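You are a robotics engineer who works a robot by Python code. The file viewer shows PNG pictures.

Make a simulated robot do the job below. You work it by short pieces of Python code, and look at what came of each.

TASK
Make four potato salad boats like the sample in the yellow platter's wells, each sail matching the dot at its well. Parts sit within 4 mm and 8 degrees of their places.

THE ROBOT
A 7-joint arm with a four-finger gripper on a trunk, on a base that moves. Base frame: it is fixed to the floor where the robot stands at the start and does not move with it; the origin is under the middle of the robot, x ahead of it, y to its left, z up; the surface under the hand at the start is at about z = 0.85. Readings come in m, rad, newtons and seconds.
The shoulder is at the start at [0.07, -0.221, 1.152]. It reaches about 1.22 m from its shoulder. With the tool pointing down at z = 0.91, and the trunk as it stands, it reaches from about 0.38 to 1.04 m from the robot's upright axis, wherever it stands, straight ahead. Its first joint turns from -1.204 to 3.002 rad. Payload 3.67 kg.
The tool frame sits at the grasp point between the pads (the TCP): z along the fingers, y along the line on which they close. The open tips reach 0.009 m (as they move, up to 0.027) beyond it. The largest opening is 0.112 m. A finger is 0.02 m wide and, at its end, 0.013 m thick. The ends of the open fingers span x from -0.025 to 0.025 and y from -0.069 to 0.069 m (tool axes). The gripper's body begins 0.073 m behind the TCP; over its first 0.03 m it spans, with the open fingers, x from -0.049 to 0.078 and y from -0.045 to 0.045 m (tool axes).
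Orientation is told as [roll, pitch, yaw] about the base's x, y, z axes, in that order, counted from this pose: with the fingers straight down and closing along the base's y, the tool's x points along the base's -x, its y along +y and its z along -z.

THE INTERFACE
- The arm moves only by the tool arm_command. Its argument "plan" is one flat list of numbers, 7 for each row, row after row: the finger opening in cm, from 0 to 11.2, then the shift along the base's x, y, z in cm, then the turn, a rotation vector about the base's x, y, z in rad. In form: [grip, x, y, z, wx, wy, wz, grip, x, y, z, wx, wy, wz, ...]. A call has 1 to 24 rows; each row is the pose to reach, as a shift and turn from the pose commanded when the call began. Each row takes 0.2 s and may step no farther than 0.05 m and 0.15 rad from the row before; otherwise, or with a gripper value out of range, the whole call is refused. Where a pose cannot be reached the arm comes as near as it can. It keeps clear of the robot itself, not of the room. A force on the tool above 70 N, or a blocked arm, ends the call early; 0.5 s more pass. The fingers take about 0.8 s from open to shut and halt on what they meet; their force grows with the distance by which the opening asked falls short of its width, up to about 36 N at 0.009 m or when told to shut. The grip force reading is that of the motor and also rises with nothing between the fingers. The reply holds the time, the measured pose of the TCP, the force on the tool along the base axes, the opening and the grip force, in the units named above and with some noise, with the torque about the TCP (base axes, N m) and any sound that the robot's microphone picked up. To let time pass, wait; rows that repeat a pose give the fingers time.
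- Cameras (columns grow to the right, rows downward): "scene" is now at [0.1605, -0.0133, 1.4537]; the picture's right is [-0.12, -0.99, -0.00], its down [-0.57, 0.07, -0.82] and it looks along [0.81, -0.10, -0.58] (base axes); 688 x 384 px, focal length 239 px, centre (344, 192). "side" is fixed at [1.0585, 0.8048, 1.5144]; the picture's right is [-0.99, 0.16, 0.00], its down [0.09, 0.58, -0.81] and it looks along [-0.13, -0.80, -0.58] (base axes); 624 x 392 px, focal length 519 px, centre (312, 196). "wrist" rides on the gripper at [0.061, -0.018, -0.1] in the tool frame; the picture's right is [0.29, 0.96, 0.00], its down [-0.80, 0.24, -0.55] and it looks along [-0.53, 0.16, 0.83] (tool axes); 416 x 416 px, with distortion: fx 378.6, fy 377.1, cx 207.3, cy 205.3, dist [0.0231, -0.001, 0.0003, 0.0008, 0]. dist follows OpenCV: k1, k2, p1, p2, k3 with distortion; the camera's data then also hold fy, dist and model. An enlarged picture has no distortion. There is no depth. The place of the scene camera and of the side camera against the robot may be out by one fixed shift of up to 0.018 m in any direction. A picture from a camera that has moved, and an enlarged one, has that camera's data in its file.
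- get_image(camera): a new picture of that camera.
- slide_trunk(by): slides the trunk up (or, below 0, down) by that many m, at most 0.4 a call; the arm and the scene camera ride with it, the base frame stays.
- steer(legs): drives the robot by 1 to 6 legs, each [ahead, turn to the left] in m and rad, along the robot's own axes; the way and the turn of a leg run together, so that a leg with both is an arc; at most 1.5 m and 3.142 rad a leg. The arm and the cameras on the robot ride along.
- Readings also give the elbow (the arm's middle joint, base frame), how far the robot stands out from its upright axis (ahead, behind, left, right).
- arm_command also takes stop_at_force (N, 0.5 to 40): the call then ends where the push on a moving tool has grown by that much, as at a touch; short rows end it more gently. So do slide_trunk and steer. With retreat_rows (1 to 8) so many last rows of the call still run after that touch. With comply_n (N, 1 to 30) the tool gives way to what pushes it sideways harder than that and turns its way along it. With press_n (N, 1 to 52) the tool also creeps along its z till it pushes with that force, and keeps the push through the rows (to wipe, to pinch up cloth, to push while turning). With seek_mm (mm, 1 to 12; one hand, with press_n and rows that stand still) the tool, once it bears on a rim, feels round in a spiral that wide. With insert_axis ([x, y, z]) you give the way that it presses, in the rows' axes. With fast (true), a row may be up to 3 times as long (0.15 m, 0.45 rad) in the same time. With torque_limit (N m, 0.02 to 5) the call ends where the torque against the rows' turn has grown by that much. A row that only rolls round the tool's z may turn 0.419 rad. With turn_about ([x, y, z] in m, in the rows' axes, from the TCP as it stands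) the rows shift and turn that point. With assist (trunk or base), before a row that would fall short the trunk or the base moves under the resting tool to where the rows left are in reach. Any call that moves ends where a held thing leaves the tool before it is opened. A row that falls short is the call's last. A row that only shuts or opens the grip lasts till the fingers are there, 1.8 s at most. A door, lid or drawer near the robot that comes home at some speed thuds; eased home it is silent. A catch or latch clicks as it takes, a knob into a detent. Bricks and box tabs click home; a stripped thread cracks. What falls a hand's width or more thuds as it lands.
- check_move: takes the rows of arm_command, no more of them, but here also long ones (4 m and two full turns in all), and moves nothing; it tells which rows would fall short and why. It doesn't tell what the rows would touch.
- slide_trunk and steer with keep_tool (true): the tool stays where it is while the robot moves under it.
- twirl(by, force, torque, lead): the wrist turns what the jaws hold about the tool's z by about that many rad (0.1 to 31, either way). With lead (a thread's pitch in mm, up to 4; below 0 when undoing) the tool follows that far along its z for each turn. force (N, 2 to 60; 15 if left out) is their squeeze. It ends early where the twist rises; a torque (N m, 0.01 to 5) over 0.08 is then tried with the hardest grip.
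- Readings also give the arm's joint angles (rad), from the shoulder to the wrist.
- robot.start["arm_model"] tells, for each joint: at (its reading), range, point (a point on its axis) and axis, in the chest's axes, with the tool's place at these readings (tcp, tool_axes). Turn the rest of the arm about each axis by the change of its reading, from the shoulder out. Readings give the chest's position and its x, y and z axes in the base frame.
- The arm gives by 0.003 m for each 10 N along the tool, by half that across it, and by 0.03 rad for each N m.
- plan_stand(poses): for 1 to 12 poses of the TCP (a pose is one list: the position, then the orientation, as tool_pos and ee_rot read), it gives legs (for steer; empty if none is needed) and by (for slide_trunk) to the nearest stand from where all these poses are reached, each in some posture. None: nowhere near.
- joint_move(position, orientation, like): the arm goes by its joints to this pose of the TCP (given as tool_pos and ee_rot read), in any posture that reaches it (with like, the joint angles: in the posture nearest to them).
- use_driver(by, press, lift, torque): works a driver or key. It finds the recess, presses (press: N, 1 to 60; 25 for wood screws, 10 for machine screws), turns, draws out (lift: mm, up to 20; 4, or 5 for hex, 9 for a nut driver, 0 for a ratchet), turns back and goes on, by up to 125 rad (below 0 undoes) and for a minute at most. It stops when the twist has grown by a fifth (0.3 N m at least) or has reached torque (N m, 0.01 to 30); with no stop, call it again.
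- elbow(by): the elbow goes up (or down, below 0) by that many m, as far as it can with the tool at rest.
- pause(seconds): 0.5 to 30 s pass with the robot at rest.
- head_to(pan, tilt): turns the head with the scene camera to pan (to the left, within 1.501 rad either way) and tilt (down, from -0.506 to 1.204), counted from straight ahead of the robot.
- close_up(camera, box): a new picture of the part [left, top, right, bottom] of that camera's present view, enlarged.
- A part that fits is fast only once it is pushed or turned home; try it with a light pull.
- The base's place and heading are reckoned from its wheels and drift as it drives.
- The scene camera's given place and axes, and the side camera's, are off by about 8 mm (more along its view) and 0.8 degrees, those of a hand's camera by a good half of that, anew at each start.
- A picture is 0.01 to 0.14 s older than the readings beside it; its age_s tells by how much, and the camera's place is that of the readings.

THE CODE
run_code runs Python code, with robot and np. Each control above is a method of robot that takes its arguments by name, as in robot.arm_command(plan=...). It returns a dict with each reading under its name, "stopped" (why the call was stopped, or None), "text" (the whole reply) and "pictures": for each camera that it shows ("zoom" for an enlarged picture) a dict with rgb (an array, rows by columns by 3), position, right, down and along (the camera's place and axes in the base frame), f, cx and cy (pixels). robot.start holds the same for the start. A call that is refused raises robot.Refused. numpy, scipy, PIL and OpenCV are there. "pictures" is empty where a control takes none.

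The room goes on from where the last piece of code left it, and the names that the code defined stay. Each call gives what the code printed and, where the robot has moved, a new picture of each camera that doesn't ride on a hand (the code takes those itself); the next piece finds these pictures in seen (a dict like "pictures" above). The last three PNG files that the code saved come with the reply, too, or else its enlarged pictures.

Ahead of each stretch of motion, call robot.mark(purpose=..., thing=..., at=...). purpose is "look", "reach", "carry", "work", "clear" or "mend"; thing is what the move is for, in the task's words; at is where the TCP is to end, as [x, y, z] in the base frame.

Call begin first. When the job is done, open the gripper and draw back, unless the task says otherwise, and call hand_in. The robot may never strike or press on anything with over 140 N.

Request:
begin()

```text
The code runs in /workdir/runs/start0.
time_s: 0.0
tool_pos: [0.6338, 0.0677, 1.177]
ee_rot: [0.001, 0.0, 0.0]
contact_force: [-0.1, -1.2, -0.7]
torque: [0.01, 0.0, 0.0]
grip_width: 0.1122
finger_force: 0.1
joint angles: [2.836, -0.161, 0.447, 1.801, 0.009, -0.997, 0.468]
elbow: [0.2558, -0.1237, 1.6291]
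trunk travel left (down, up): [-0.6, 0.24]
robot x, y, heading: [0.0046, 0.0029, 0.001]
stands out: [0.699, 0.28, 0.3, 0.3]
chest position: [0.0001, -0.0002, 1.1529]
chest axes: [[1.0, 0.0, -0.0001], [0.0, 1.0, 0.0001], [0.0001, -0.0001, 1.0]]
head pan, tilt: [-0.119, 0.618]
at 0 s; pictures: scene, side
```

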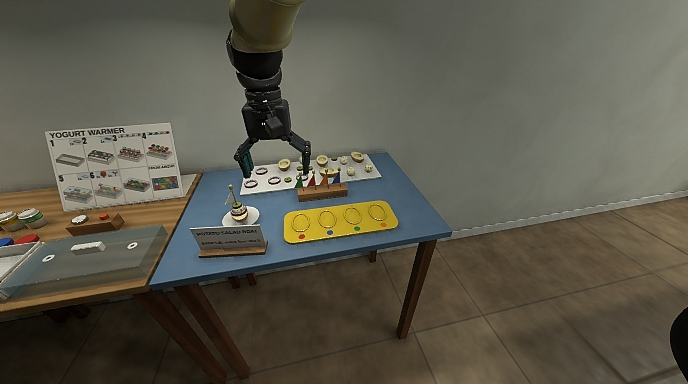

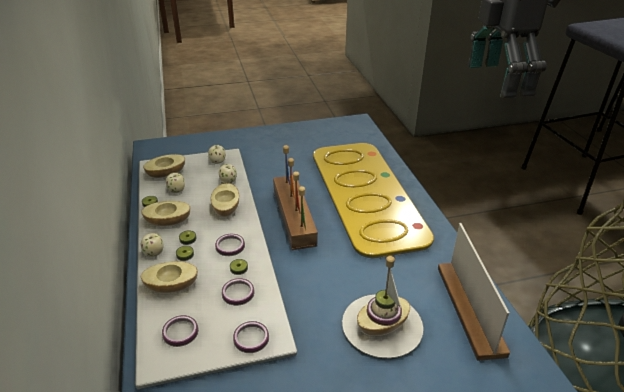

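```python
from PIL import Image
import json
print(robot.start.keys())
print(robot.start['arm_model'])
for k,v in robot.start['pictures'].items():
    print(k,{a:b for a,b in v.items() if a!='rgb'})
def save(p,name):
    Image.fromarray(p['rgb']).save(name)
r=robot.close_up(camera='scene',box=[180,170,290,270]); print(r['text']); z1=r['pictures']['zoom']; save(z1,'a.png')
r=robot.close_up(camera='side',box=[330,240,440,370]); z2=r['pictures']['zoom']; save(z2,'b.png')
r=robot.close_up(camera='scene',box=[230,140,410,250]); z3=r['pictures']['zoom']; save(z3,'c.png')
print({a:b for a,b in z3.items() if a!='rgb'}, z3['rgb'].shape)
```

```text
dict_keys(['stopped', 'text', 'time_s', 'tool_pos', 'ee_rot', 'contact_force', 'torque', 'grip_width', 'finger_force', 'joint angles', 'elbow', 'trunk travel left (down, up)', 'robot x, y, heading', 'stands out', 'chest position', 'chest axes', 'head pan, tilt', 'pictures', 'arm_model'])
{'at': [2.83581, -0.16005, 0.44663, 1.80188, 0.00838, -0.99571, 0.46792], 'range': [[-1.15192, 2.96706], [-0.40143, 2.56563], [-2.56563, 2.56563], [0.03491, 2.51327], [-2.86234, 2.86234], [-2.00713, 2.00713], [-3.00197, 3.00197]], 'point': [[0.0698, -0.136, 0.0001], [0.0698, -0.2213, 0.0001], [0.1162, -0.1965, 0.147], [0.255, -0.1228, 0.4774], [0.3877, -0.0554, 0.4245], [0.6321, 0.0681, 0.247], [0.6321, 0.0681, 0.192]], 'axis': [[0.0, -1.0, 0.0001], [0.9537, 0.0, -0.3009], [0.2971, 0.1595, 0.9415], [-0.4552, 0.8904, -0.0072], [0.749, 0.3785, -0.5438], [0.4511, -0.8925, 0.0002], [0.0002, -0.0001, -1.0]], 'slides': [False, False, False, False, False, False, False], 'tcp': [0.6322, 0.0681, 0.0255], 'tool_axes': [[-1.0, 0.0, -0.0002], [0.0, 1.0, -0.0001], [0.0002, -0.0001, -1.0]]}
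scene {'position': array([ 0.1605, -0.0133,  1.4537]), 'right': array([-1.181e-01, -9.930e-01, -1.000e-04]), 'down': array([-0.5749,  0.0685, -0.8153]), 'along': array([ 0.8096, -0.0963, -0.579 ]), 'f': 238.9, 'cx': 344.0, 'cy': 192.0, 'age_s': 0.035}
wrist {'position': array([0.5719, 0.0487, 1.2771]), 'right': array([-2.897e-01,  9.571e-01, -5.000e-04]), 'down': array([0.7966, 0.2415, 0.5541]), 'along': array([ 0.5305,  0.1602, -0.8324]), 'f': 378.6, 'cx': 207.3, 'cy': 205.3, 'fy': 377.1, 'dist': array([ 0.0231, -0.001 ,  0.0003,  0.0008,  0.    ]), 'model': 'radial', 'age_s': 0.045}
side {'position': array([1.0585, 0.8048, 1.5144]), 'right': array([-0.9877,  0.1566,  0.    ]), 'down': array([ 0.0914,  0.5765, -0.812 ]), 'along': array([-0.1272, -0.802 , -0.5837]), 'f': 519.2, 'cx': 312.0, 'cy': 196.0, 'age_s': 0.037}
3.84 times; it has an f, cx and cy of its own
{'position': array([ 0.1605, -0.0133,  1.4537]), 'right': array([-1.181e-01, -9.930e-01, -1.000e-04]), 'down': array([-0.5749,  0.0685, -0.8153]), 'along': array([ 0.8096, -0.0963, -0.579 ]), 'f': 834.1, 'cx': 427.8, 'cy': 181.5, 'age_s': 0.035} (384, 688, 3)
at 0 s; pictures: a.png, b.png, c.png
```

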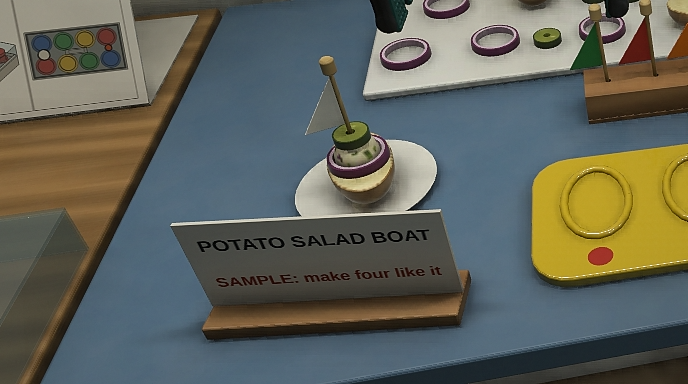

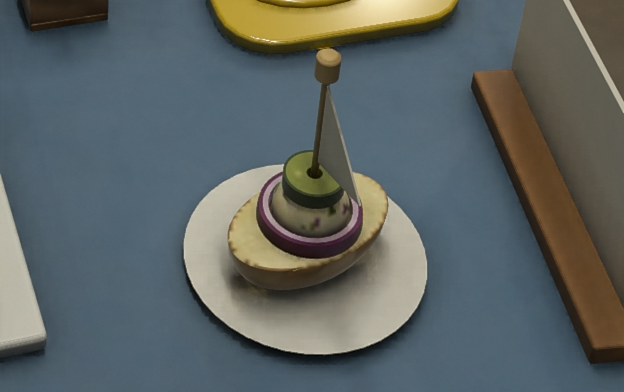

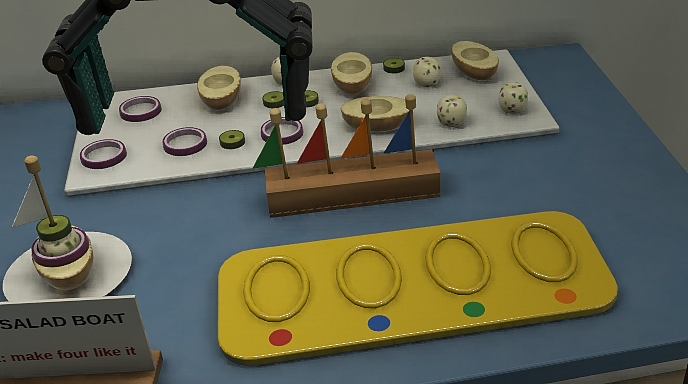

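```python
r=robot.close_up(camera='side',box=[120,130,280,260]); z4=r['pictures']['zoom']; save(z4,'a.png')
r=robot.close_up(camera='side',box=[120,250,310,392]); z5=r['pictures']['zoom']; save(z5,'b.png')
r=robot.close_up(camera='side',box=[260,130,450,265]); z6=r['pictures']['zoom']; save(z6,'c.png')
```

```text
at 0 s; pictures: a.png, b.png, c.png
```

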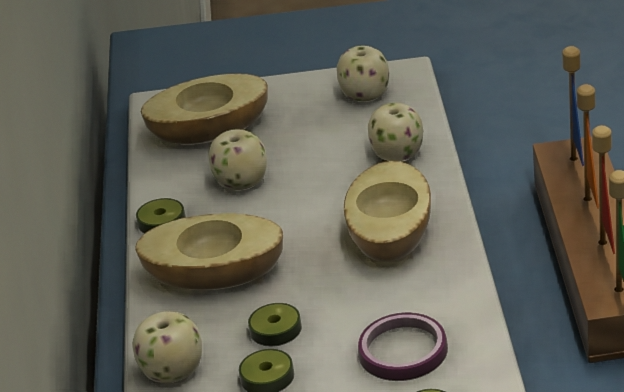

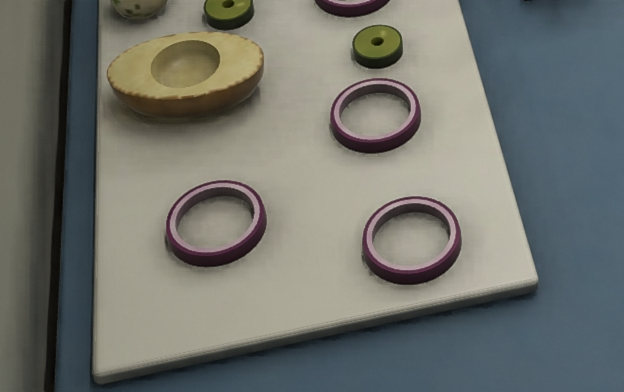

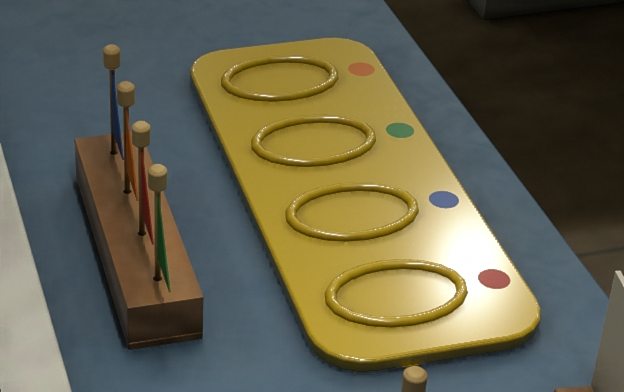

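```python
r=robot.get_image(camera='wrist'); w0=r['pictures']['wrist']; save(w0,'a.png')
r=robot.close_up(camera='scene',box=[210,175,270,235]); z7=r['pictures']['zoom']; save(z7,'b.png')
r=robot.close_up(camera='scene',box=[285,160,355,210]); z8=r['pictures']['zoom']; save(z8,'c.png')
```

```text
at 0 s; pictures: a.png, b.png, c.png
```

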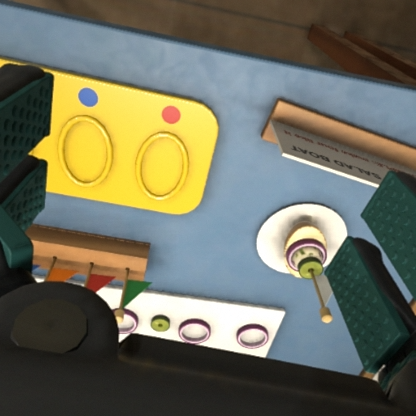

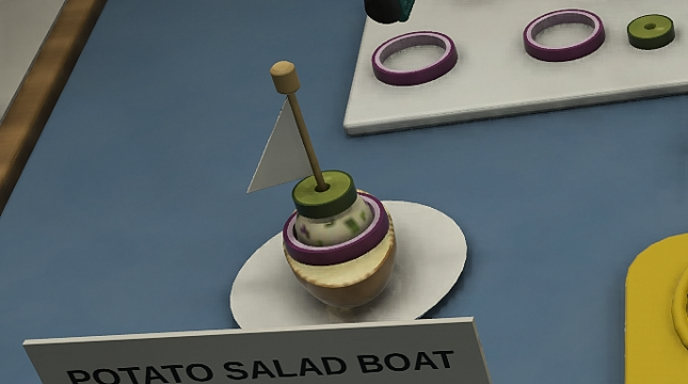

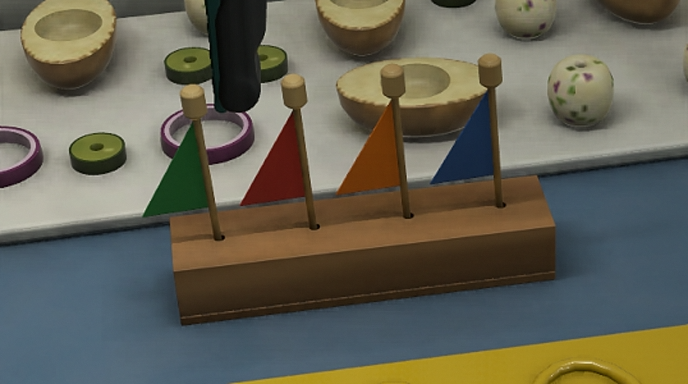

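```python
r=robot.close_up(camera='side',box=[440,0,580,105]); zg1=r['pictures']['zoom']; save(zg1,'a.png')
r=robot.close_up(camera='scene',box=[215,90,335,185]); zg2=r['pictures']['zoom']; save(zg2,'b.png')
r=robot.close_up(camera='wrist',box=[0,0,416,416]); zg3=r['pictures']['zoom']; Image.fromarray(zg3['rgb']).resize((832,832),Image.LANCZOS).save('c.png')
print({a:b for a,b in zg3.items() if a!='rgb'}, zg3['rgb'].shape)
```

```text
{'position': array([0.5719, 0.0487, 1.2771]), 'right': array([-2.897e-01,  9.571e-01, -5.000e-04]), 'down': array([0.7966, 0.2415, 0.5541]), 'along': array([ 0.5305,  0.1602, -0.8324]), 'f': 379.8, 'cx': 207.4, 'cy': 205.3, 'age_s': 0.045} (416, 416, 3)
at 0 s; pictures: a.png, b.png, c.png
```

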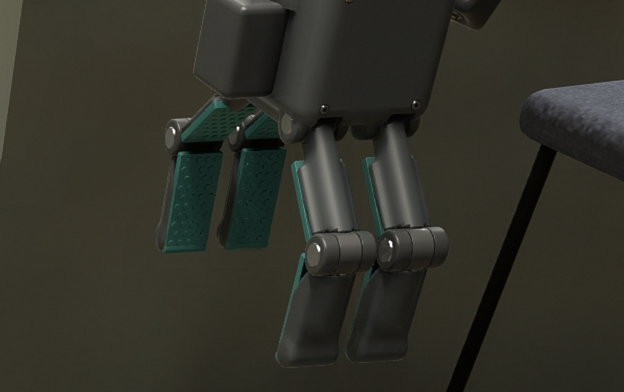

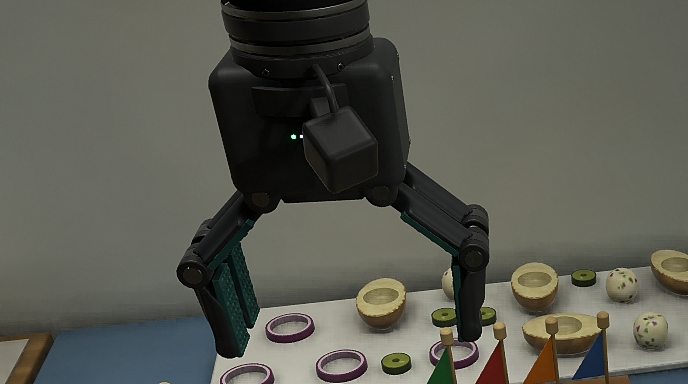

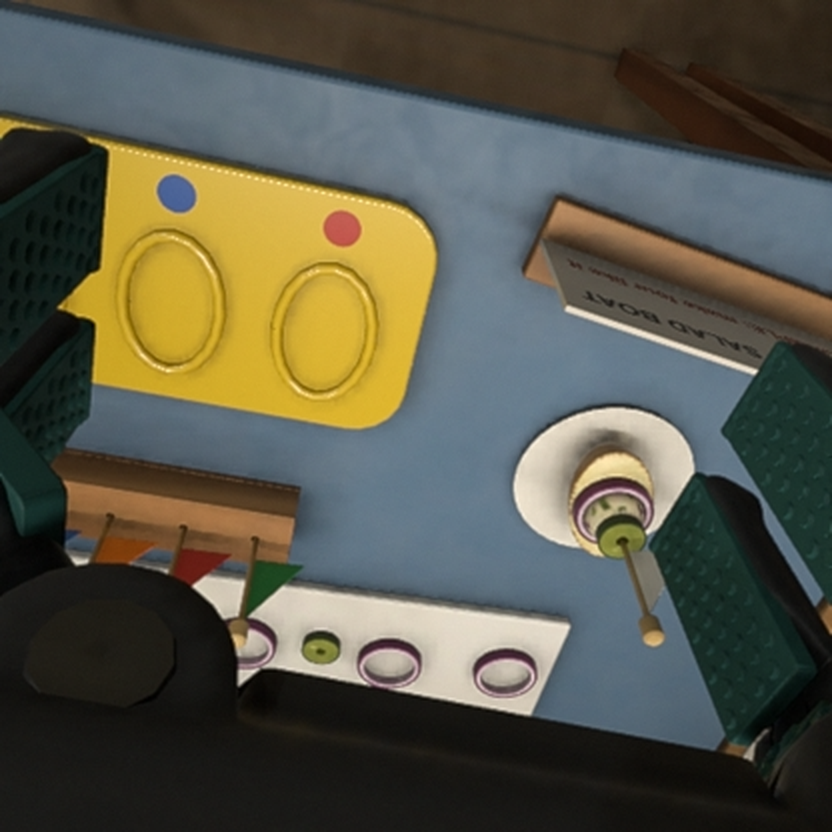

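```python
import cv2
from scipy.spatial.transform import Rotation as Rot
from scipy.optimize import least_squares
np.set_printoptions(precision=4,suppress=True,linewidth=160)
def ray(p,u,v):
    if 'dist' in p and p.get('dist') is not None:
        K=np.array([[p['f'],0,p['cx']],[0,p['fy'],p['cy']],[0,0,1.]])
        x,y=cv2.undistortPoints(np.array([[[u,v]]],float),K,np.array(p['dist']))[0,0]
    else:
        x=(u-p['cx'])/p['f']; y=(v-p['cy'])/p['f']
    d=np.array(p['along'])+x*np.array(p['right'])+y*np.array(p['down'])
    return np.array(p['position']),d/np.linalg.norm(d)
def onz(p,u,v,z):
    o,d=ray(p,u,v); return o+d*(z-o[2])/d[2]
def tri(obs):
    A=np.zeros((3,3));b=np.zeros(3);R=[]
    for p,u,v in obs:
        o,d=ray(p,u,v);M=np.eye(3)-np.outer(d,d);A+=M;b+=M@o;R.append((o,M))
    X=np.linalg.solve(A,b)
    return X,np.array([np.linalg.norm(M@(X-o)) for o,M in R])
def proj(p,X):
    X=np.atleast_2d(X)-np.array(p['position'])
    z=X@np.array(p['along']);x=X@np.array(p['right'])/z;y=X@np.array(p['down'])/z
    if 'dist' in p and p.get('dist') is not None:
        k1,k2,p1,p2,k3=p['dist'];r2=x*x+y*y;s=1+k1*r2+k2*r2*r2
        x,y=x*s+2*p1*x*y+p2*(r2+2*x*x),y*s+p1*(r2+2*y*y)+2*p2*x*y
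        return np.stack([x*p['f']+p['cx'],y*p['fy']+p['cy']],-1)
    return np.stack([x*p['f']+p['cx'],y*p['f']+p['cy']],-1)
pts={
 'red':[(z3,280.5,337.5),(z6,494,279),(zg3,171,114.2)],
 'blue':[(z3,379,323.5),(z6,444,199.5),(zg3,88.3,96.7)],
 'green':[(z3,474,309.5),(z6,400,130)],
 'orange':[(z3,565.5,296),(z6,361,69)],
 'knobS':[(z7,285,78),(z2,327.5,66),(zg3,326,315)],
 'pickleS':[(z7,322,187),(z2,314,172),(zg3,311.5,271)],
 'sailtipS':[(z7,247,193),(z2,360,209)],
 'holeG':[(z8,220,238),(z6,158,280),(zg3,127.5,269.5)],
 'holeB':[(z8,501,205),(z6,113,153)],
 'knobG':[(z8,193,102),(z6,158,177),(zg3,119,316)],
 'knobB':[(z8,490,70),(z6,112,57)],
 'pick1':[(z8,97,146),(z5,377.5,41),(zg3,160,325)],
 'traycorner':[(z7,345,126),(z5,538,282),(zg3,285,311)],
}
for k,o in pts.items():
    print(k,*tri(o),'| 2cam',*tri(o[:2]))
```

```text
red [0.7289 0.0562 0.8745] [0.0041 0.0017 0.0047] | 2cam [0.7316 0.0592 0.876 ] [0.0001 0.0001]
blue [ 0.7357 -0.0356  0.8752] [0.0029 0.0018 0.004 ] | 2cam [ 0.7383 -0.0343  0.876 ] [0.0005 0.0005]
green [ 0.7453 -0.1279  0.8764] [0.0011 0.0011] | 2cam [ 0.7453 -0.1279  0.8764] [0.0011 0.0011]
orange [ 0.7525 -0.2214  0.8767] [0.0016 0.0016] | 2cam [ 0.7525 -0.2214  0.8767] [0.0016 0.0016]
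knobS [0.8588 0.2777 0.999 ] [0.0089 0.0023 0.0089] | 2cam [0.8619 0.2835 1.0051] [0.0015 0.0015]
pickleS [0.8592 0.2777 0.9271] [0.0081 0.0022 0.0081] | 2cam [0.862  0.2829 0.9326] [0.0016 0.0016]
sailtipS [0.8496 0.3169 0.9411] [0.0014 0.0014] | 2cam [0.8496 0.3169 0.9411] [0.0014 0.0014]
holeG [0.9559 0.0511 0.8967] [0.0064 0.0022 0.0076] | 2cam [0.9588 0.0545 0.9008] [0.0006 0.0006]
holeB [ 0.9706 -0.0945  0.9014] [0.0009 0.0009] | 2cam [ 0.9706 -0.0945  0.9014] [0.0009 0.0009]
knobG [0.9547 0.0551 0.9794] [0.0076 0.0034 0.0095] | 2cam [0.9582 0.0593 0.9848] [0. 0.]
knobB [ 0.9696 -0.0894  0.985 ] [0.0013 0.0013] | 2cam [ 0.9696 -0.0894  0.985 ] [0.0013 0.0013]
pick1 [1.0781 0.1235 0.8815] [0.0078 0.0033 0.0096] | 2cam [1.0804 0.1277 0.8878] [0.0003 0.0003]
traycorner [1.001  0.3124 0.8679] [0.0084 0.0027 0.009 ] | 2cam [1.0031 0.3169 0.8748] [0.0012 0.0012]
at 0 s; pictures: none, as the robot has not moved
```

```python
S0=robot.start['pictures']['scene']; D0=robot.start['pictures']['side']
for n,(u,v) in dict(fl=(149,285),fr=(452,231),bl=(202,172),br=(386,152)).items(): print(n,onz(S0,u,v,0.868))
print('legs',onz(S0,402,337,0),onz(S0,243,377,0),onz(S0,372,261,0))
pts={
 'hullA':[(z3,219,81),(z5,186,65)],
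 'hullB':[(z3,351,67),(z4,209,239)],
 'hullC':[(z3,378,108),(z4,387,200)],
 'hullD':[(z3,475,54),(z4,204,97)],
 'ball2':[(z3,427,72),(z4,238,160)],
 'ball3':[(z3,452,111),(z4,396,132)],
 'ball4':[(z3,513,97),(z4,363,73)],
 'pk2':[(z3,274,97),(z4,265,366)],
 'pk4':[(z3,394,63),(z4,160,211)],
 'ring1':[(z3,140,106),(z5,216,217)],
 'ring2':[(z3,103,151),(z5,412,234)],
 'ring3':[(z3,185,139),(z5,376,109)],
 'ring4':[(z3,282,128),(z4,403,340)],
 'w1':[(z3,277,288),(z6,396,292)],
 'w2':[(z3,369,276),(z6,352,211)],
 'w3':[(z3,459,263),(z6,313,140)],
 'w4':[(z3,545,251),(z6,280,78)],
}
R0={}
for k,o in pts.items():
    R0[k]=tri(o)[0]; print(k,*tri(o))
print(onz(z4,167,346,0.897),onz(z4,274,319,0.888))
for i in range(6):
    r=robot.get_image(camera='wrist'); print(r.keys() if i==0 else '', r['pictures']['wrist']['position'], r['pictures']['wrist']['along'])
print(r['text'])
```

```text
fl [0.6063 0.4708 0.868 ]
fr [ 0.7053 -0.4525  0.868 ]
bl [1.2247 0.5466 0.868 ]
br [ 1.332 -0.387  0.868]
legs [ 0.7453 -0.4137  0.    ] [0.6582 0.439  0.    ] [ 1.2844 -0.3576  0.    ]
hullA [1.1945 0.1506 0.9066] [0.0001 0.0001]
hullB [ 1.2123 -0.03    0.9075] [0. 0.]
hullC [ 1.0989 -0.0597  0.9047] [0.0003 0.0003]
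hullD [ 1.2284 -0.2082  0.9077] [0.0013 0.0013]
ball2 [ 1.2016 -0.1356  0.8976] [0.001 0.001]
ball3 [ 1.0915 -0.1554  0.897 ] [0.0011 0.0011]
ball4 [ 1.1143 -0.2407  0.8985] [0.0019 0.0019]
pk2 [1.1753 0.0775 0.888 ] [0.0005 0.0005]
pk4 [ 1.2522 -0.0933  0.889 ] [0.0004 0.0004]
ring1 [1.1742 0.2556 0.8873] [0.0012 0.0012]
ring2 [1.0679 0.2836 0.8864] [0.0013 0.0013]
ring3 [1.0836 0.1861 0.8865] [0.0009 0.0009]
ring4 [1.0935 0.0651 0.8871] [0.0001 0.0001]
w1 [0.8005 0.0641 0.8771] [0.0005 0.0005]
w2 [ 0.8073 -0.0293  0.8769] [0.0001 0.0001]
w3 [ 0.8148 -0.1235  0.8772] [0.001 0.001]
w4 [ 0.8213 -0.2166  0.8778] [0.0019 0.0019]
[1.2324 0.06   0.897 ] [1.1718 0.0335 0.888 ]
dict_keys(['stopped', 'text', 'taken', 'pictures']) [0.5719 0.0487 1.2771] [ 0.5305  0.1602 -0.8324]
 [0.5719 0.0487 1.2771] [ 0.5305  0.1602 -0.8324]
 [0.5719 0.0487 1.2771] [ 0.5305  0.1602 -0.8324]
 [0.5719 0.0487 1.2771] [ 0.5305  0.1602 -0.8324]
 [0.5719 0.0487 1.2771] [ 0.5305  0.1602 -0.8324]
 [0.5719 0.0487 1.2771] [ 0.5305  0.1602 -0.8324]
taken
at 0 s; pictures: none, as the robot has not moved
```

```python
import time, pickle
SZ={'scene':(688,384),'side':(624,392),'wrist':(416,416)}
def mosaic(cam,box,s=6):
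    W,H=SZ[cam]; bw,bh=W/s,H/s
    l,t,r_,b=box
    nx=max(1,int(np.ceil((r_-l)/bw-1e-6))); ny=max(1,int(np.ceil((b-t)/bh-1e-6)))
    xs=np.linspace(l,max(l,r_-bw),nx); ys=np.linspace(t,max(t,b-bh),ny)
    tiles=[]
    for y in ys:
        for x in xs:
            x=min(x,W-bw); y=min(y,H-bh)
            tiles.append(robot.close_up(camera=cam,box=[float(x),float(y),float(x+bw),float(y+bh)])['pictures']['zoom'])
    f=tiles[0]['f']; cx=max(p['cx'] for p in tiles); cy=max(p['cy'] for p in tiles)
    OW=int(round(cx-min(p['cx'] for p in tiles)))+W; OH=int(round(cy-min(p['cy'] for p in tiles)))+H
    acc=np.zeros((OH,OW,3),np.float32); wt=np.zeros((OH,OW),np.float32)
    for p in tiles:
        k=f/p['f']; M=np.array([[k,0,cx-k*p['cx']],[0,k,cy-k*p['cy']]])
        acc+=cv2.warpAffine(p['rgb'].astype(np.float32),M,(OW,OH)); wt+=cv2.warpAffine(np.ones((H,W),np.float32),M,(OW,OH))
    out={k:v for k,v in tiles[0].items() if k!='rgb'}
    out.update(rgb=np.clip(acc/np.maximum(wt,1e-3)[...,None],0,255).astype(np.uint8),cx=cx,cy=cy,cam=cam)
    return out
t=time.time()
MS0=mosaic('scene',[200,145,410,250]); print(time.time()-t,MS0['rgb'].shape,MS0['f'],MS0['cx'],MS0['cy'])
MD0=mosaic('side',[125,135,437,392]); print(time.time()-t,MD0['rgb'].shape,MD0['f'],MD0['cx'],MD0['cy'])
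MW0=mosaic('wrist',[0,0,416,416],3); print(time.time()-t,MW0['rgb'].shape,MW0['f'],MW0['cx'],MW0['cy'])
save(MS0,'a.png'); save(MD0,'b.png'); save(MW0,'c.png')
poses=[[0.80,0.064,0.89,0,0,0],[0.82,-0.217,0.89,0,0,0],[0.80,0.064,1.07,0,0,0],[0.82,-0.217,1.07,0,0,0],[1.25,-0.093,0.89,0,0,0],[1.23,-0.21,0.89,0,0,0],[1.175,0.256,0.89,0,0,0],[1.23,0.06,1.0,0,0,0],[1.175,0.256,1.0,0,0,0]]
print(robot.plan_stand(poses=poses))
```

```text
3.936018705368042 (630, 1260, 3) 1433.2 863.7 282.0
13.133167266845703 (1542, 1872, 3) 3115.1 1122.0 366.1
20.586580753326416 (1248, 1245, 3) 1138.8 620.9 616.1
{'stopped': None, 'text': 'legs: [[0.0, 0.38], [0.4039, 0.0], [0.0, -0.38]]\nby: 0.0', 'legs': [[0.0, 0.38], [0.4039, 0.0], [0.0, -0.38]], 'by': 0.0, 'pictures': {}}
at 0 s; pictures: scene, side, a.png, b.png, c.png
```

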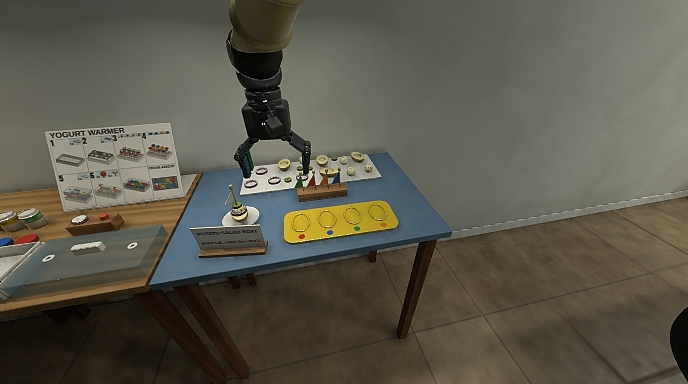

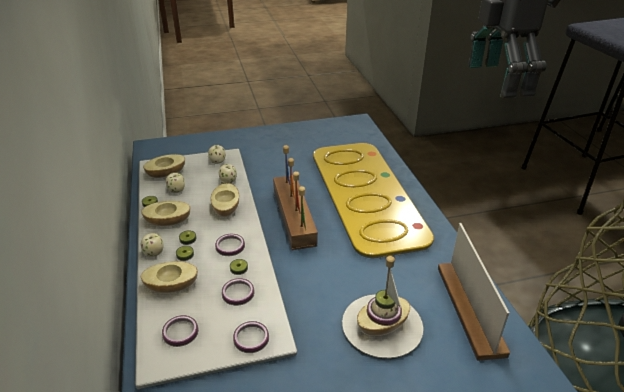

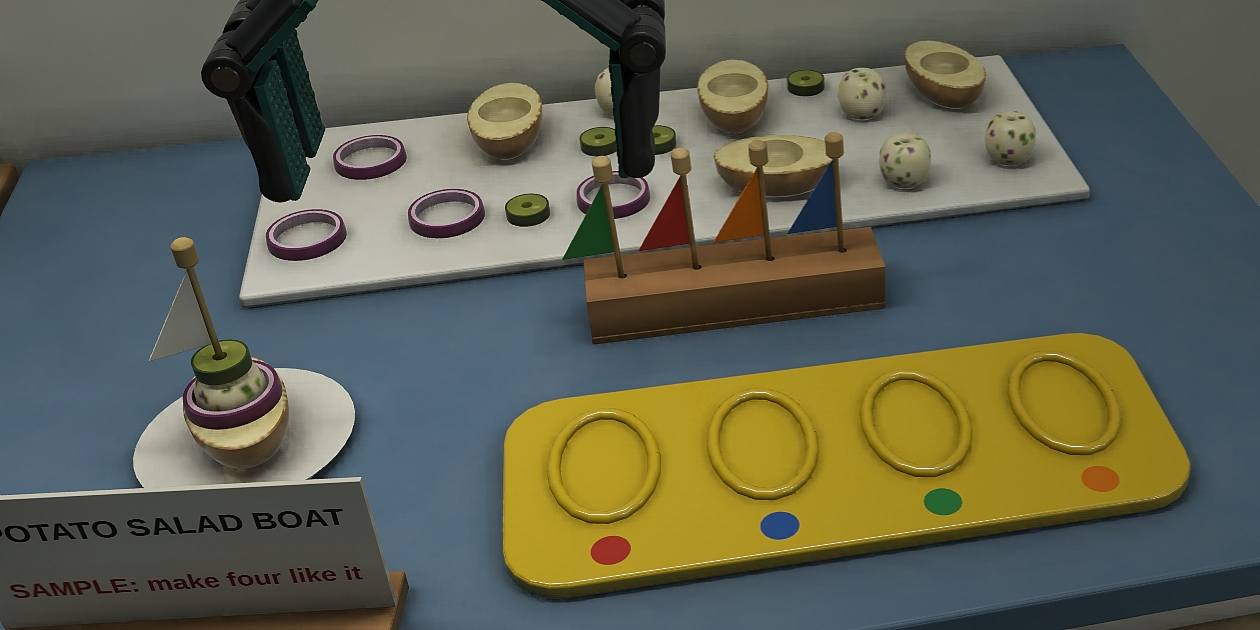

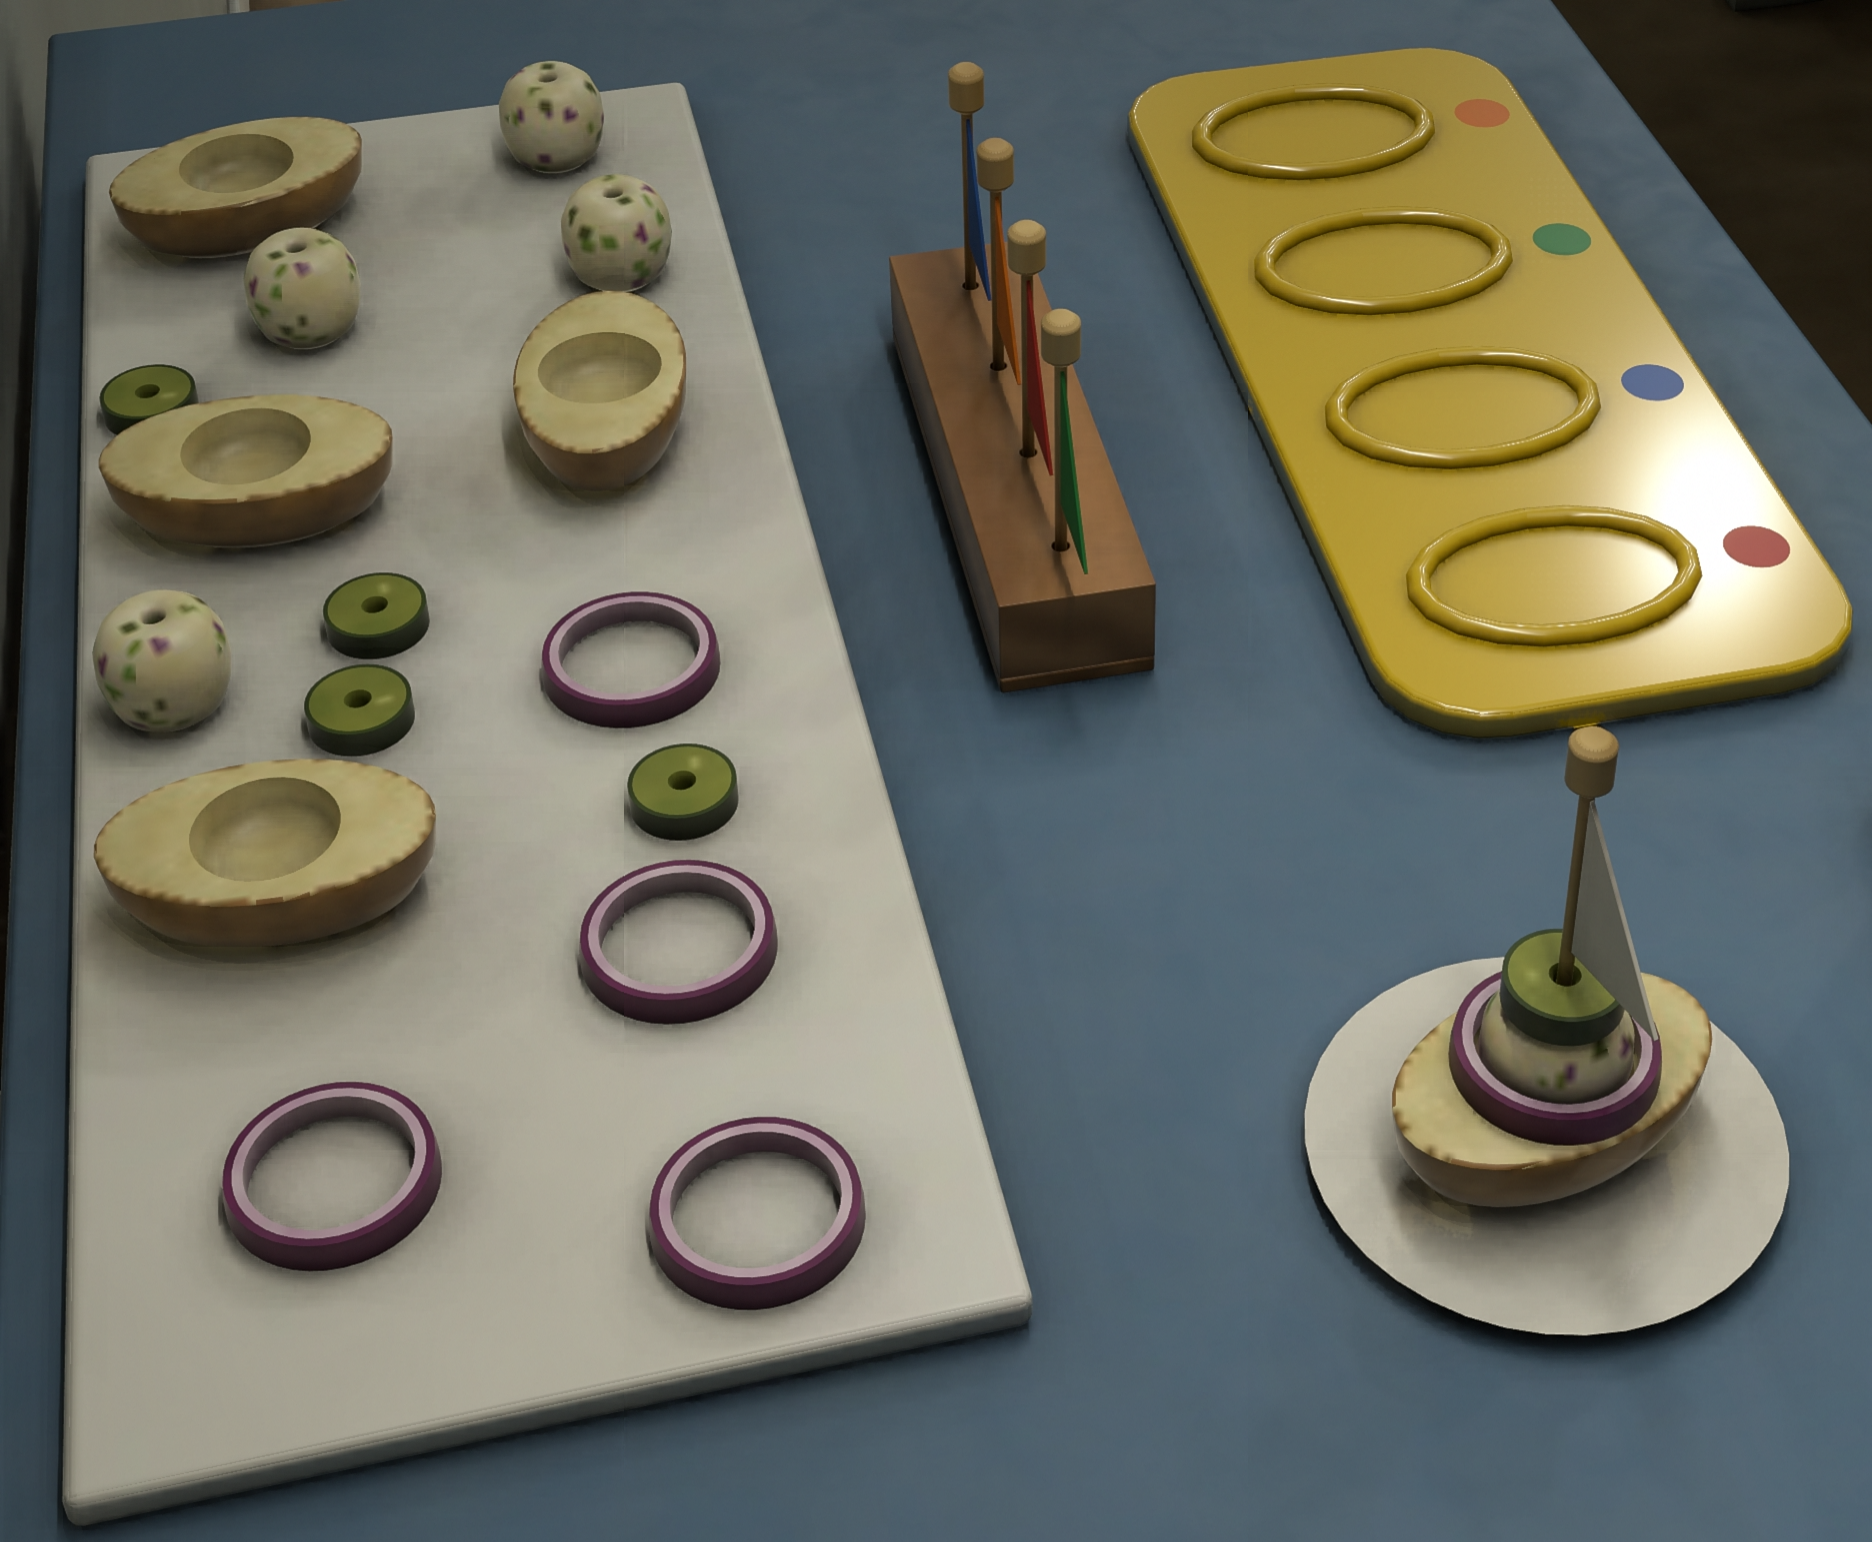

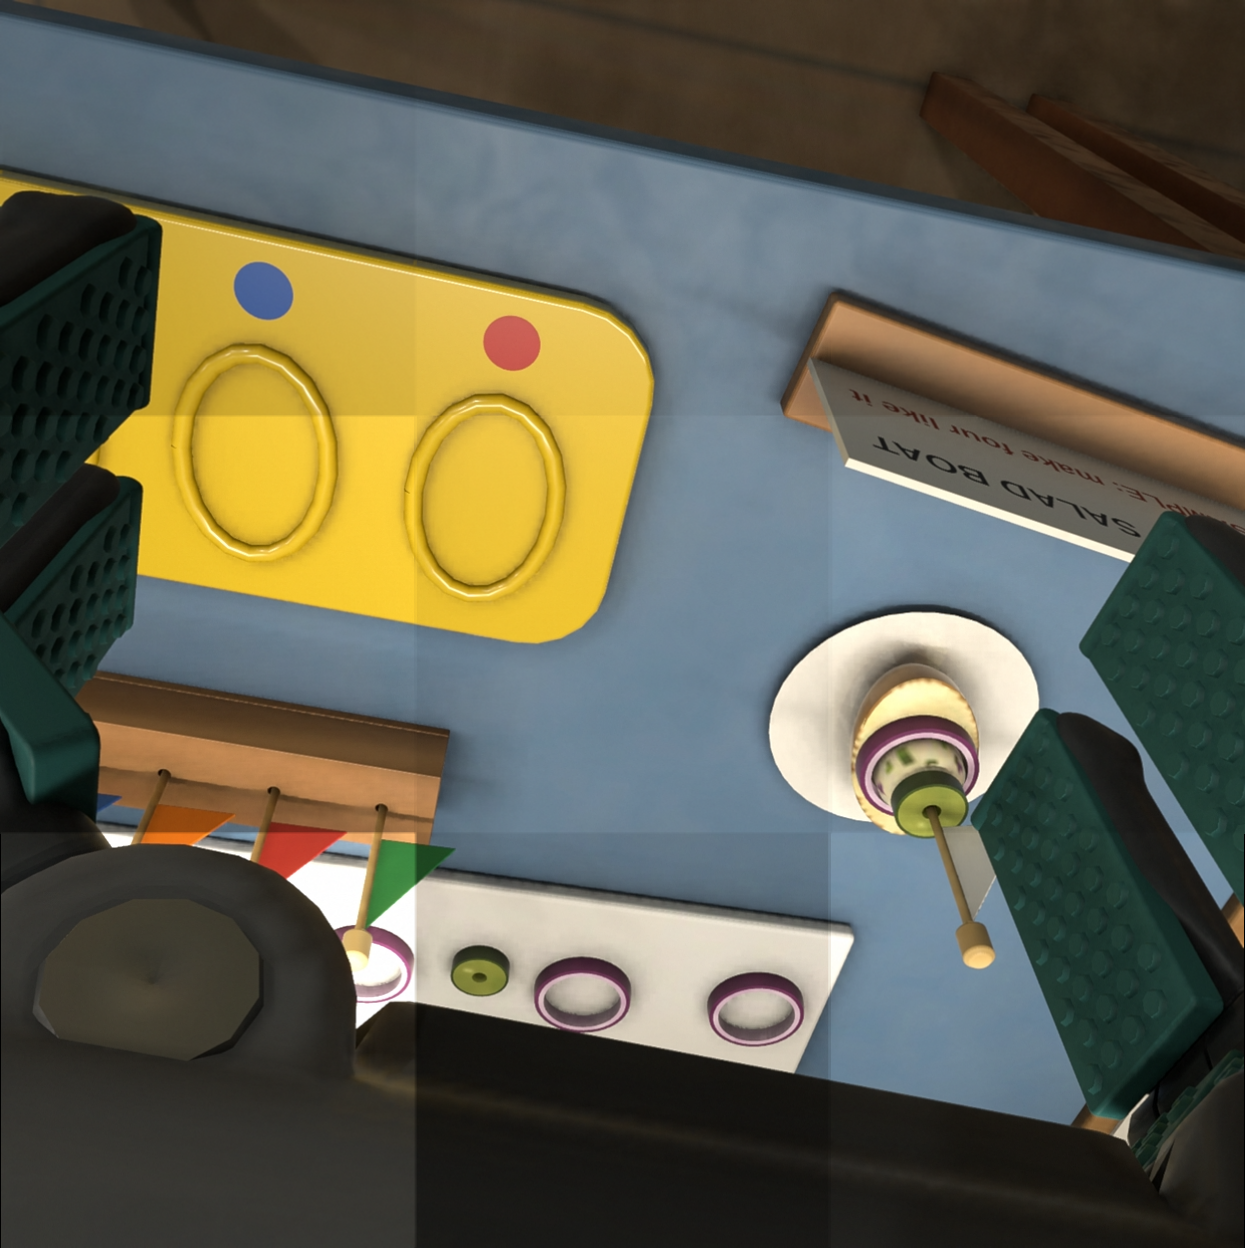

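```python
AM=robot.start['arm_model']
AT=np.array(AM['at']);RG=np.array(AM['range']);PT=np.array(AM['point']);AX=np.array(AM['axis']);AX/=np.linalg.norm(AX,axis=1)[:,None]
TA=np.array(AM['tool_axes']).T; TCP0=np.array(AM['tcp'])
def fk(q,full=False):
    R=np.eye(3);t=np.zeros(3);P=[]
    for i in range(7):
        Ri=Rot.from_rotvec(AX[i]*(q[i]-AT[i])).as_matrix()
        P.append(R@PT[i]+t)
        t=R@(PT[i]-Ri@PT[i])+t; R=R@Ri
    return (R@TCP0+t,R@TA,np.array(P)) if full else (R@TCP0+t,R@TA)
RD=np.diag([-1.,1,-1])
def Rtool(rpy): return Rot.from_euler('xyz',rpy).as_matrix()@RD
def ik(p,R,q0):
    mid=RG.mean(1);hw=(RG[:,1]-RG[:,0])/2
    def f(q):
        a,B=fk(q); return np.r_[(a-p)*100,Rot.from_matrix(B@R.T).as_rotvec()*30,0.05*((q-mid)/hw)**5,0.01*(q-q0)]
    s=least_squares(f,np.clip(q0,RG[:,0]+1e-3,RG[:,1]-1e-3),bounds=(RG[:,0],RG[:,1]))
    return s.x,np.linalg.norm(s.fun[:6])/100
T=[('w1',.80,.064,.89,.08),('w4',.82,-.217,.89,.08),('w1h',.80,.064,1.08,.08),('w4h',.82,-.217,1.08,.08),('pk4',1.252,-.093,.89,.1),('hD',1.228,-.208,.89,-.1),('r1',1.175,.256,.89,.1),('r2',1.068,.284,.89,.1),('hA',1.195,.15,.89,.1),('hC',1.1,-.06,.89,1.5),('hC-',1.1,-.06,.89,-1.6),('b1',1.232,.06,.89,.1)]
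for (a,h,dz) in [(0.30,0.0,0),(0.30,0.12,0),(0.30,0.12,-0.12)]:
    bx,by=(a*np.sin(h)/h,a*(1-np.cos(h))/h) if h else (a,0)
    Rb=Rot.from_euler('z',h).as_matrix(); print('stand',a,h,dz)
    for n,x,y,z,yaw in T:
        q,e=ik(Rb.T@(np.array([x,y,z])-[bx,by,1.153+dz]),Rb.T@Rtool([0,0,yaw]),AT)
        print('  ',n,np.round(q,2),round(e,4))
print('wall',onz(D0,166,130,0.0),onz(D0,160,40,0.0),onz(S0,460,236,0),onz(S0,680,200,0))
r=robot.close_up(camera='side',box=[90,40,250,200]); zz=r['pictures']['zoom']; save(zz,'a.png')
```

```text
stand 0.3 0.0 0
   w1 [ 2.28  0.11  0.8   2.2  -1.19 -0.69  1.54] 0.0
   w4 [ 2.57  0.14  0.08  2.36 -0.65 -0.27  0.54] 0.0
   w1h [ 2.39  0.34  1.09  2.16 -0.95 -1.08  1.38] 0.0
   w4h [ 2.42  0.98  0.96  2.31 -1.15 -1.38  1.07] 0.0
   pk4 [ 1.99  0.1   0.48  1.09 -0.56 -1.03  0.34] 0.0
   hD [ 2.08  0.17  0.29  1.23 -0.43 -0.92  0.37] 0.0
   r1 [ 1.72 -0.16  1.13  0.88 -1.15 -1.33  0.85] 0.0
   r2 [ 1.81 -0.11  1.13  1.22 -1.16 -1.23  1.1 ] 0.0
   hA [ 1.85 -0.04  0.9   1.03 -0.94 -1.18  0.75] 0.0
   hC [ 2.15  0.21  0.57  1.6  -0.82 -0.85 -0.71] 0.0
   hC- [ 2.26 -0.01  0.3   1.6  -0.35 -0.7   2.08] 0.0
   b1 [ 1.9   0.01  0.74  1.02 -0.78 -1.13  0.58] 0.0
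stand 0.3 0.12 0
   w1 [ 2.36  0.19  0.65  2.29 -1.2  -0.61  1.56] 0.0
   w4 [ 2.61  0.15 -0.12  2.41 -0.32 -0.19  0.17] 0.0
   w1h [ 2.4   0.51  1.05  2.24 -1.01 -1.14  1.45] 0.0
   w4h [ 2.44  1.21  0.97  2.36 -1.21 -1.54  1.1 ] 0.0
   pk4 [ 2.08  0.18  0.28  1.21 -0.42 -0.93  0.26] 0.0
   hD [ 2.15  0.26  0.12  1.32 -0.33 -0.85  0.29] 0.0
   r1 [ 1.87 -0.03  0.86  1.06 -0.9  -1.15  0.84] 0.0
   r2 [ 1.96 -0.01  0.89  1.35 -0.96 -1.06  1.08] 0.0
   hA [ 1.99  0.05  0.64  1.18 -0.72 -1.03  0.69] 0.0
   hC [ 2.22  0.33  0.44  1.69 -0.81 -0.8  -0.72] 0.0
   hC- [ 2.31  0.02  0.12  1.69 -0.17 -0.63  1.92] 0.0
   b1 [ 2.02  0.09  0.49  1.17 -0.58 -0.99  0.52] 0.0
stand 0.3 0.12 -0.12
   w1 [ 2.39  0.43  0.91  2.28 -1.08 -0.96  1.48] 0.0
   w4 [ 2.86 -0.01 -0.2   2.4   0.14 -0.47 -0.27] 0.0
   w1h [ 2.45  0.57  1.22  2.13 -0.86 -1.37  1.39] 0.0
   w4h [ 2.54  1.16  1.11  2.24 -1.02 -1.7   1.07] 0.0
   pk4 [ 2.21  0.2   0.31  1.2  -0.41 -1.08  0.26] 0.0
   hD [ 2.29  0.27  0.14  1.31 -0.34 -1.01  0.3 ] 0.0
   r1 [ 2.01 -0.03  0.86  1.04 -0.79 -1.26  0.8 ] 0.0
   r2 [ 2.11 -0.    0.91  1.34 -0.83 -1.16  1.01] 0.0
   hA [ 2.12  0.05  0.66  1.17 -0.64 -1.15  0.66] 0.0
   hC [ 2.32  0.43  0.59  1.68 -0.85 -1.03 -0.69] 0.0
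   hC- [ 2.47  0.06  0.15  1.68 -0.2  -0.81  1.94] 0.0
   b1 [ 2.14  0.1   0.52  1.16 -0.54 -1.13  0.49] 0.0
wall [ 1.4964 -2.0928  0.    ] [ 1.658  -3.7468  0.    ] [ 1.4491 -1.1413  0.    ] [ 1.6569 -3.5864  0.    ]
at 0 s; pictures: a.png
```

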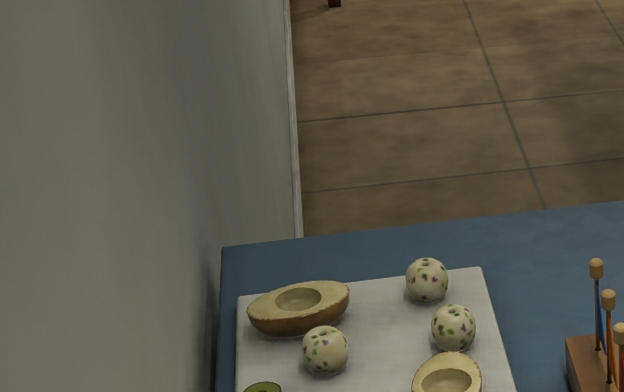

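```python
LOG=[]
def brief(r):
    print('t',r['time_s'],'pos',np.array(r['tool_pos']),'rot',np.array(r['ee_rot']),'F',r['contact_force'],'w',r['grip_width'],'ff',r['finger_force'],'stop',r['stopped'])
robot.mark(purpose='reach',thing='potato halves on the tray',at=[0.902,0.152,1.177])
r=robot.steer(legs=[[0.28,0.11]]); LOG.append(r); print(r['text']); print(r['pictures'].keys())
RD1=r
```

```text
time_s: 2.5
tool_pos: [0.9001, 0.1553, 1.1771]
ee_rot: [0.0, -0.001, 0.114]
contact_force: [0.1, 0.3, 0.9]
torque: [0.03, -0.01, 0.03]
grip_width: 0.1122
finger_force: 0.1
joint angles: [2.836, -0.161, 0.447, 1.801, 0.009, -0.997, 0.468]
elbow: [0.5458, -0.078, 1.6304]
trunk travel left (down, up): [-0.6, 0.24]
robot x, y, heading: [0.2811, 0.0146, 0.111]
stands out: [0.698, 0.28, 0.3, 0.3]
chest position: [0.2789, 0.0166, 1.1508]
chest axes: [[0.9935, 0.114, 0.0003], [-0.114, 0.9935, 0.0002], [-0.0003, -0.0002, 1.0]]
head pan, tilt: [-0.119, 0.618]
dict_keys([])
at 2 s; pictures: scene, side
```

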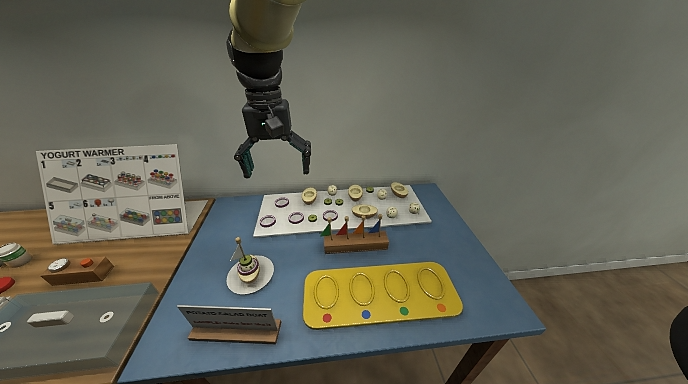

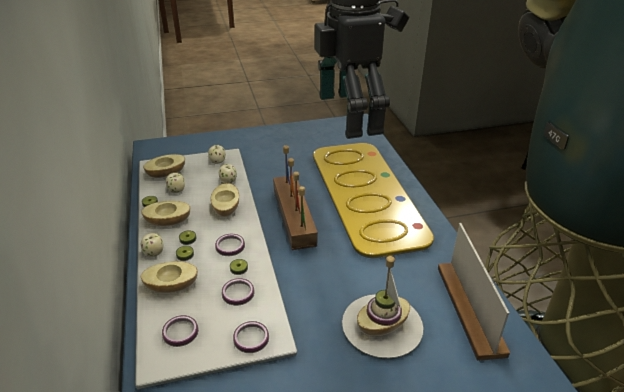

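```python
MS1=mosaic('scene',[222,175,470,335]); MW1=mosaic('wrist',[0,0,416,340],3)
MD1=mosaic('side',[305,0,415,140]); MS1g=mosaic('scene',[215,90,329,185])
for m in (MS1,MW1,MD1,MS1g): print({a:b for a,b in m.items() if a!='rgb'},m['rgb'].shape)
save(MS1,'a.png'); save(MW1,'b.png')
A=np.zeros((max(MD1['rgb'].shape[0],MS1g['rgb'].shape[0]),MD1['rgb'].shape[1]+MS1g['rgb'].shape[1],3),np.uint8)
A[:MD1['rgb'].shape[0],:MD1['rgb'].shape[1]]=MD1['rgb'];A[:MS1g['rgb'].shape[0],MD1['rgb'].shape[1]:]=MS1g['rgb']
Image.fromarray((255*(A/255.)**0.6).astype(np.uint8)).save('c.png')
```

```text
{'position': array([0.4401, 0.0211, 1.4538]), 'right': array([-0.0042, -1.    , -0.0002]), 'down': array([-0.5786,  0.0026, -0.8156]), 'along': array([ 0.8156, -0.0033, -0.5786]), 'f': 1433.2, 'cx': 731.8, 'cy': 102.0, 'age_s': 0.029, 'cam': 'scene'} (960, 1488, 3)
{'position': array([0.8408, 0.1291, 1.2766]), 'right': array([-0.396 ,  0.9183,  0.0006]), 'down': array([0.7649, 0.3295, 0.5535]), 'along': array([ 0.508 ,  0.2197, -0.8329]), 'f': 1138.8, 'cx': 620.4, 'cy': 616.1, 'age_s': 0.04, 'cam': 'wrist'} (1020, 1244, 3)
{'position': array([1.0585, 0.8048, 1.5144]), 'right': array([-0.9877,  0.1566,  0.    ]), 'down': array([ 0.0914,  0.5765, -0.812 ]), 'along': array([-0.1272, -0.802 , -0.5837]), 'f': 3115.1, 'cx': 42.3, 'cy': 1176.0, 'age_s': 0.031, 'cam': 'side'} (840, 660, 3)
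{'position': array([0.4401, 0.0211, 1.4538]), 'right': array([-0.0042, -1.    , -0.0002]), 'down': array([-0.5786,  0.0026, -0.8156]), 'along': array([ 0.8156, -0.0033, -0.5786]), 'f': 1433.2, 'cx': 773.8, 'cy': 611.9, 'age_s': 0.029, 'cam': 'scene'} (570, 688, 3)
at 2 s; pictures: a.png, b.png, c.png
```

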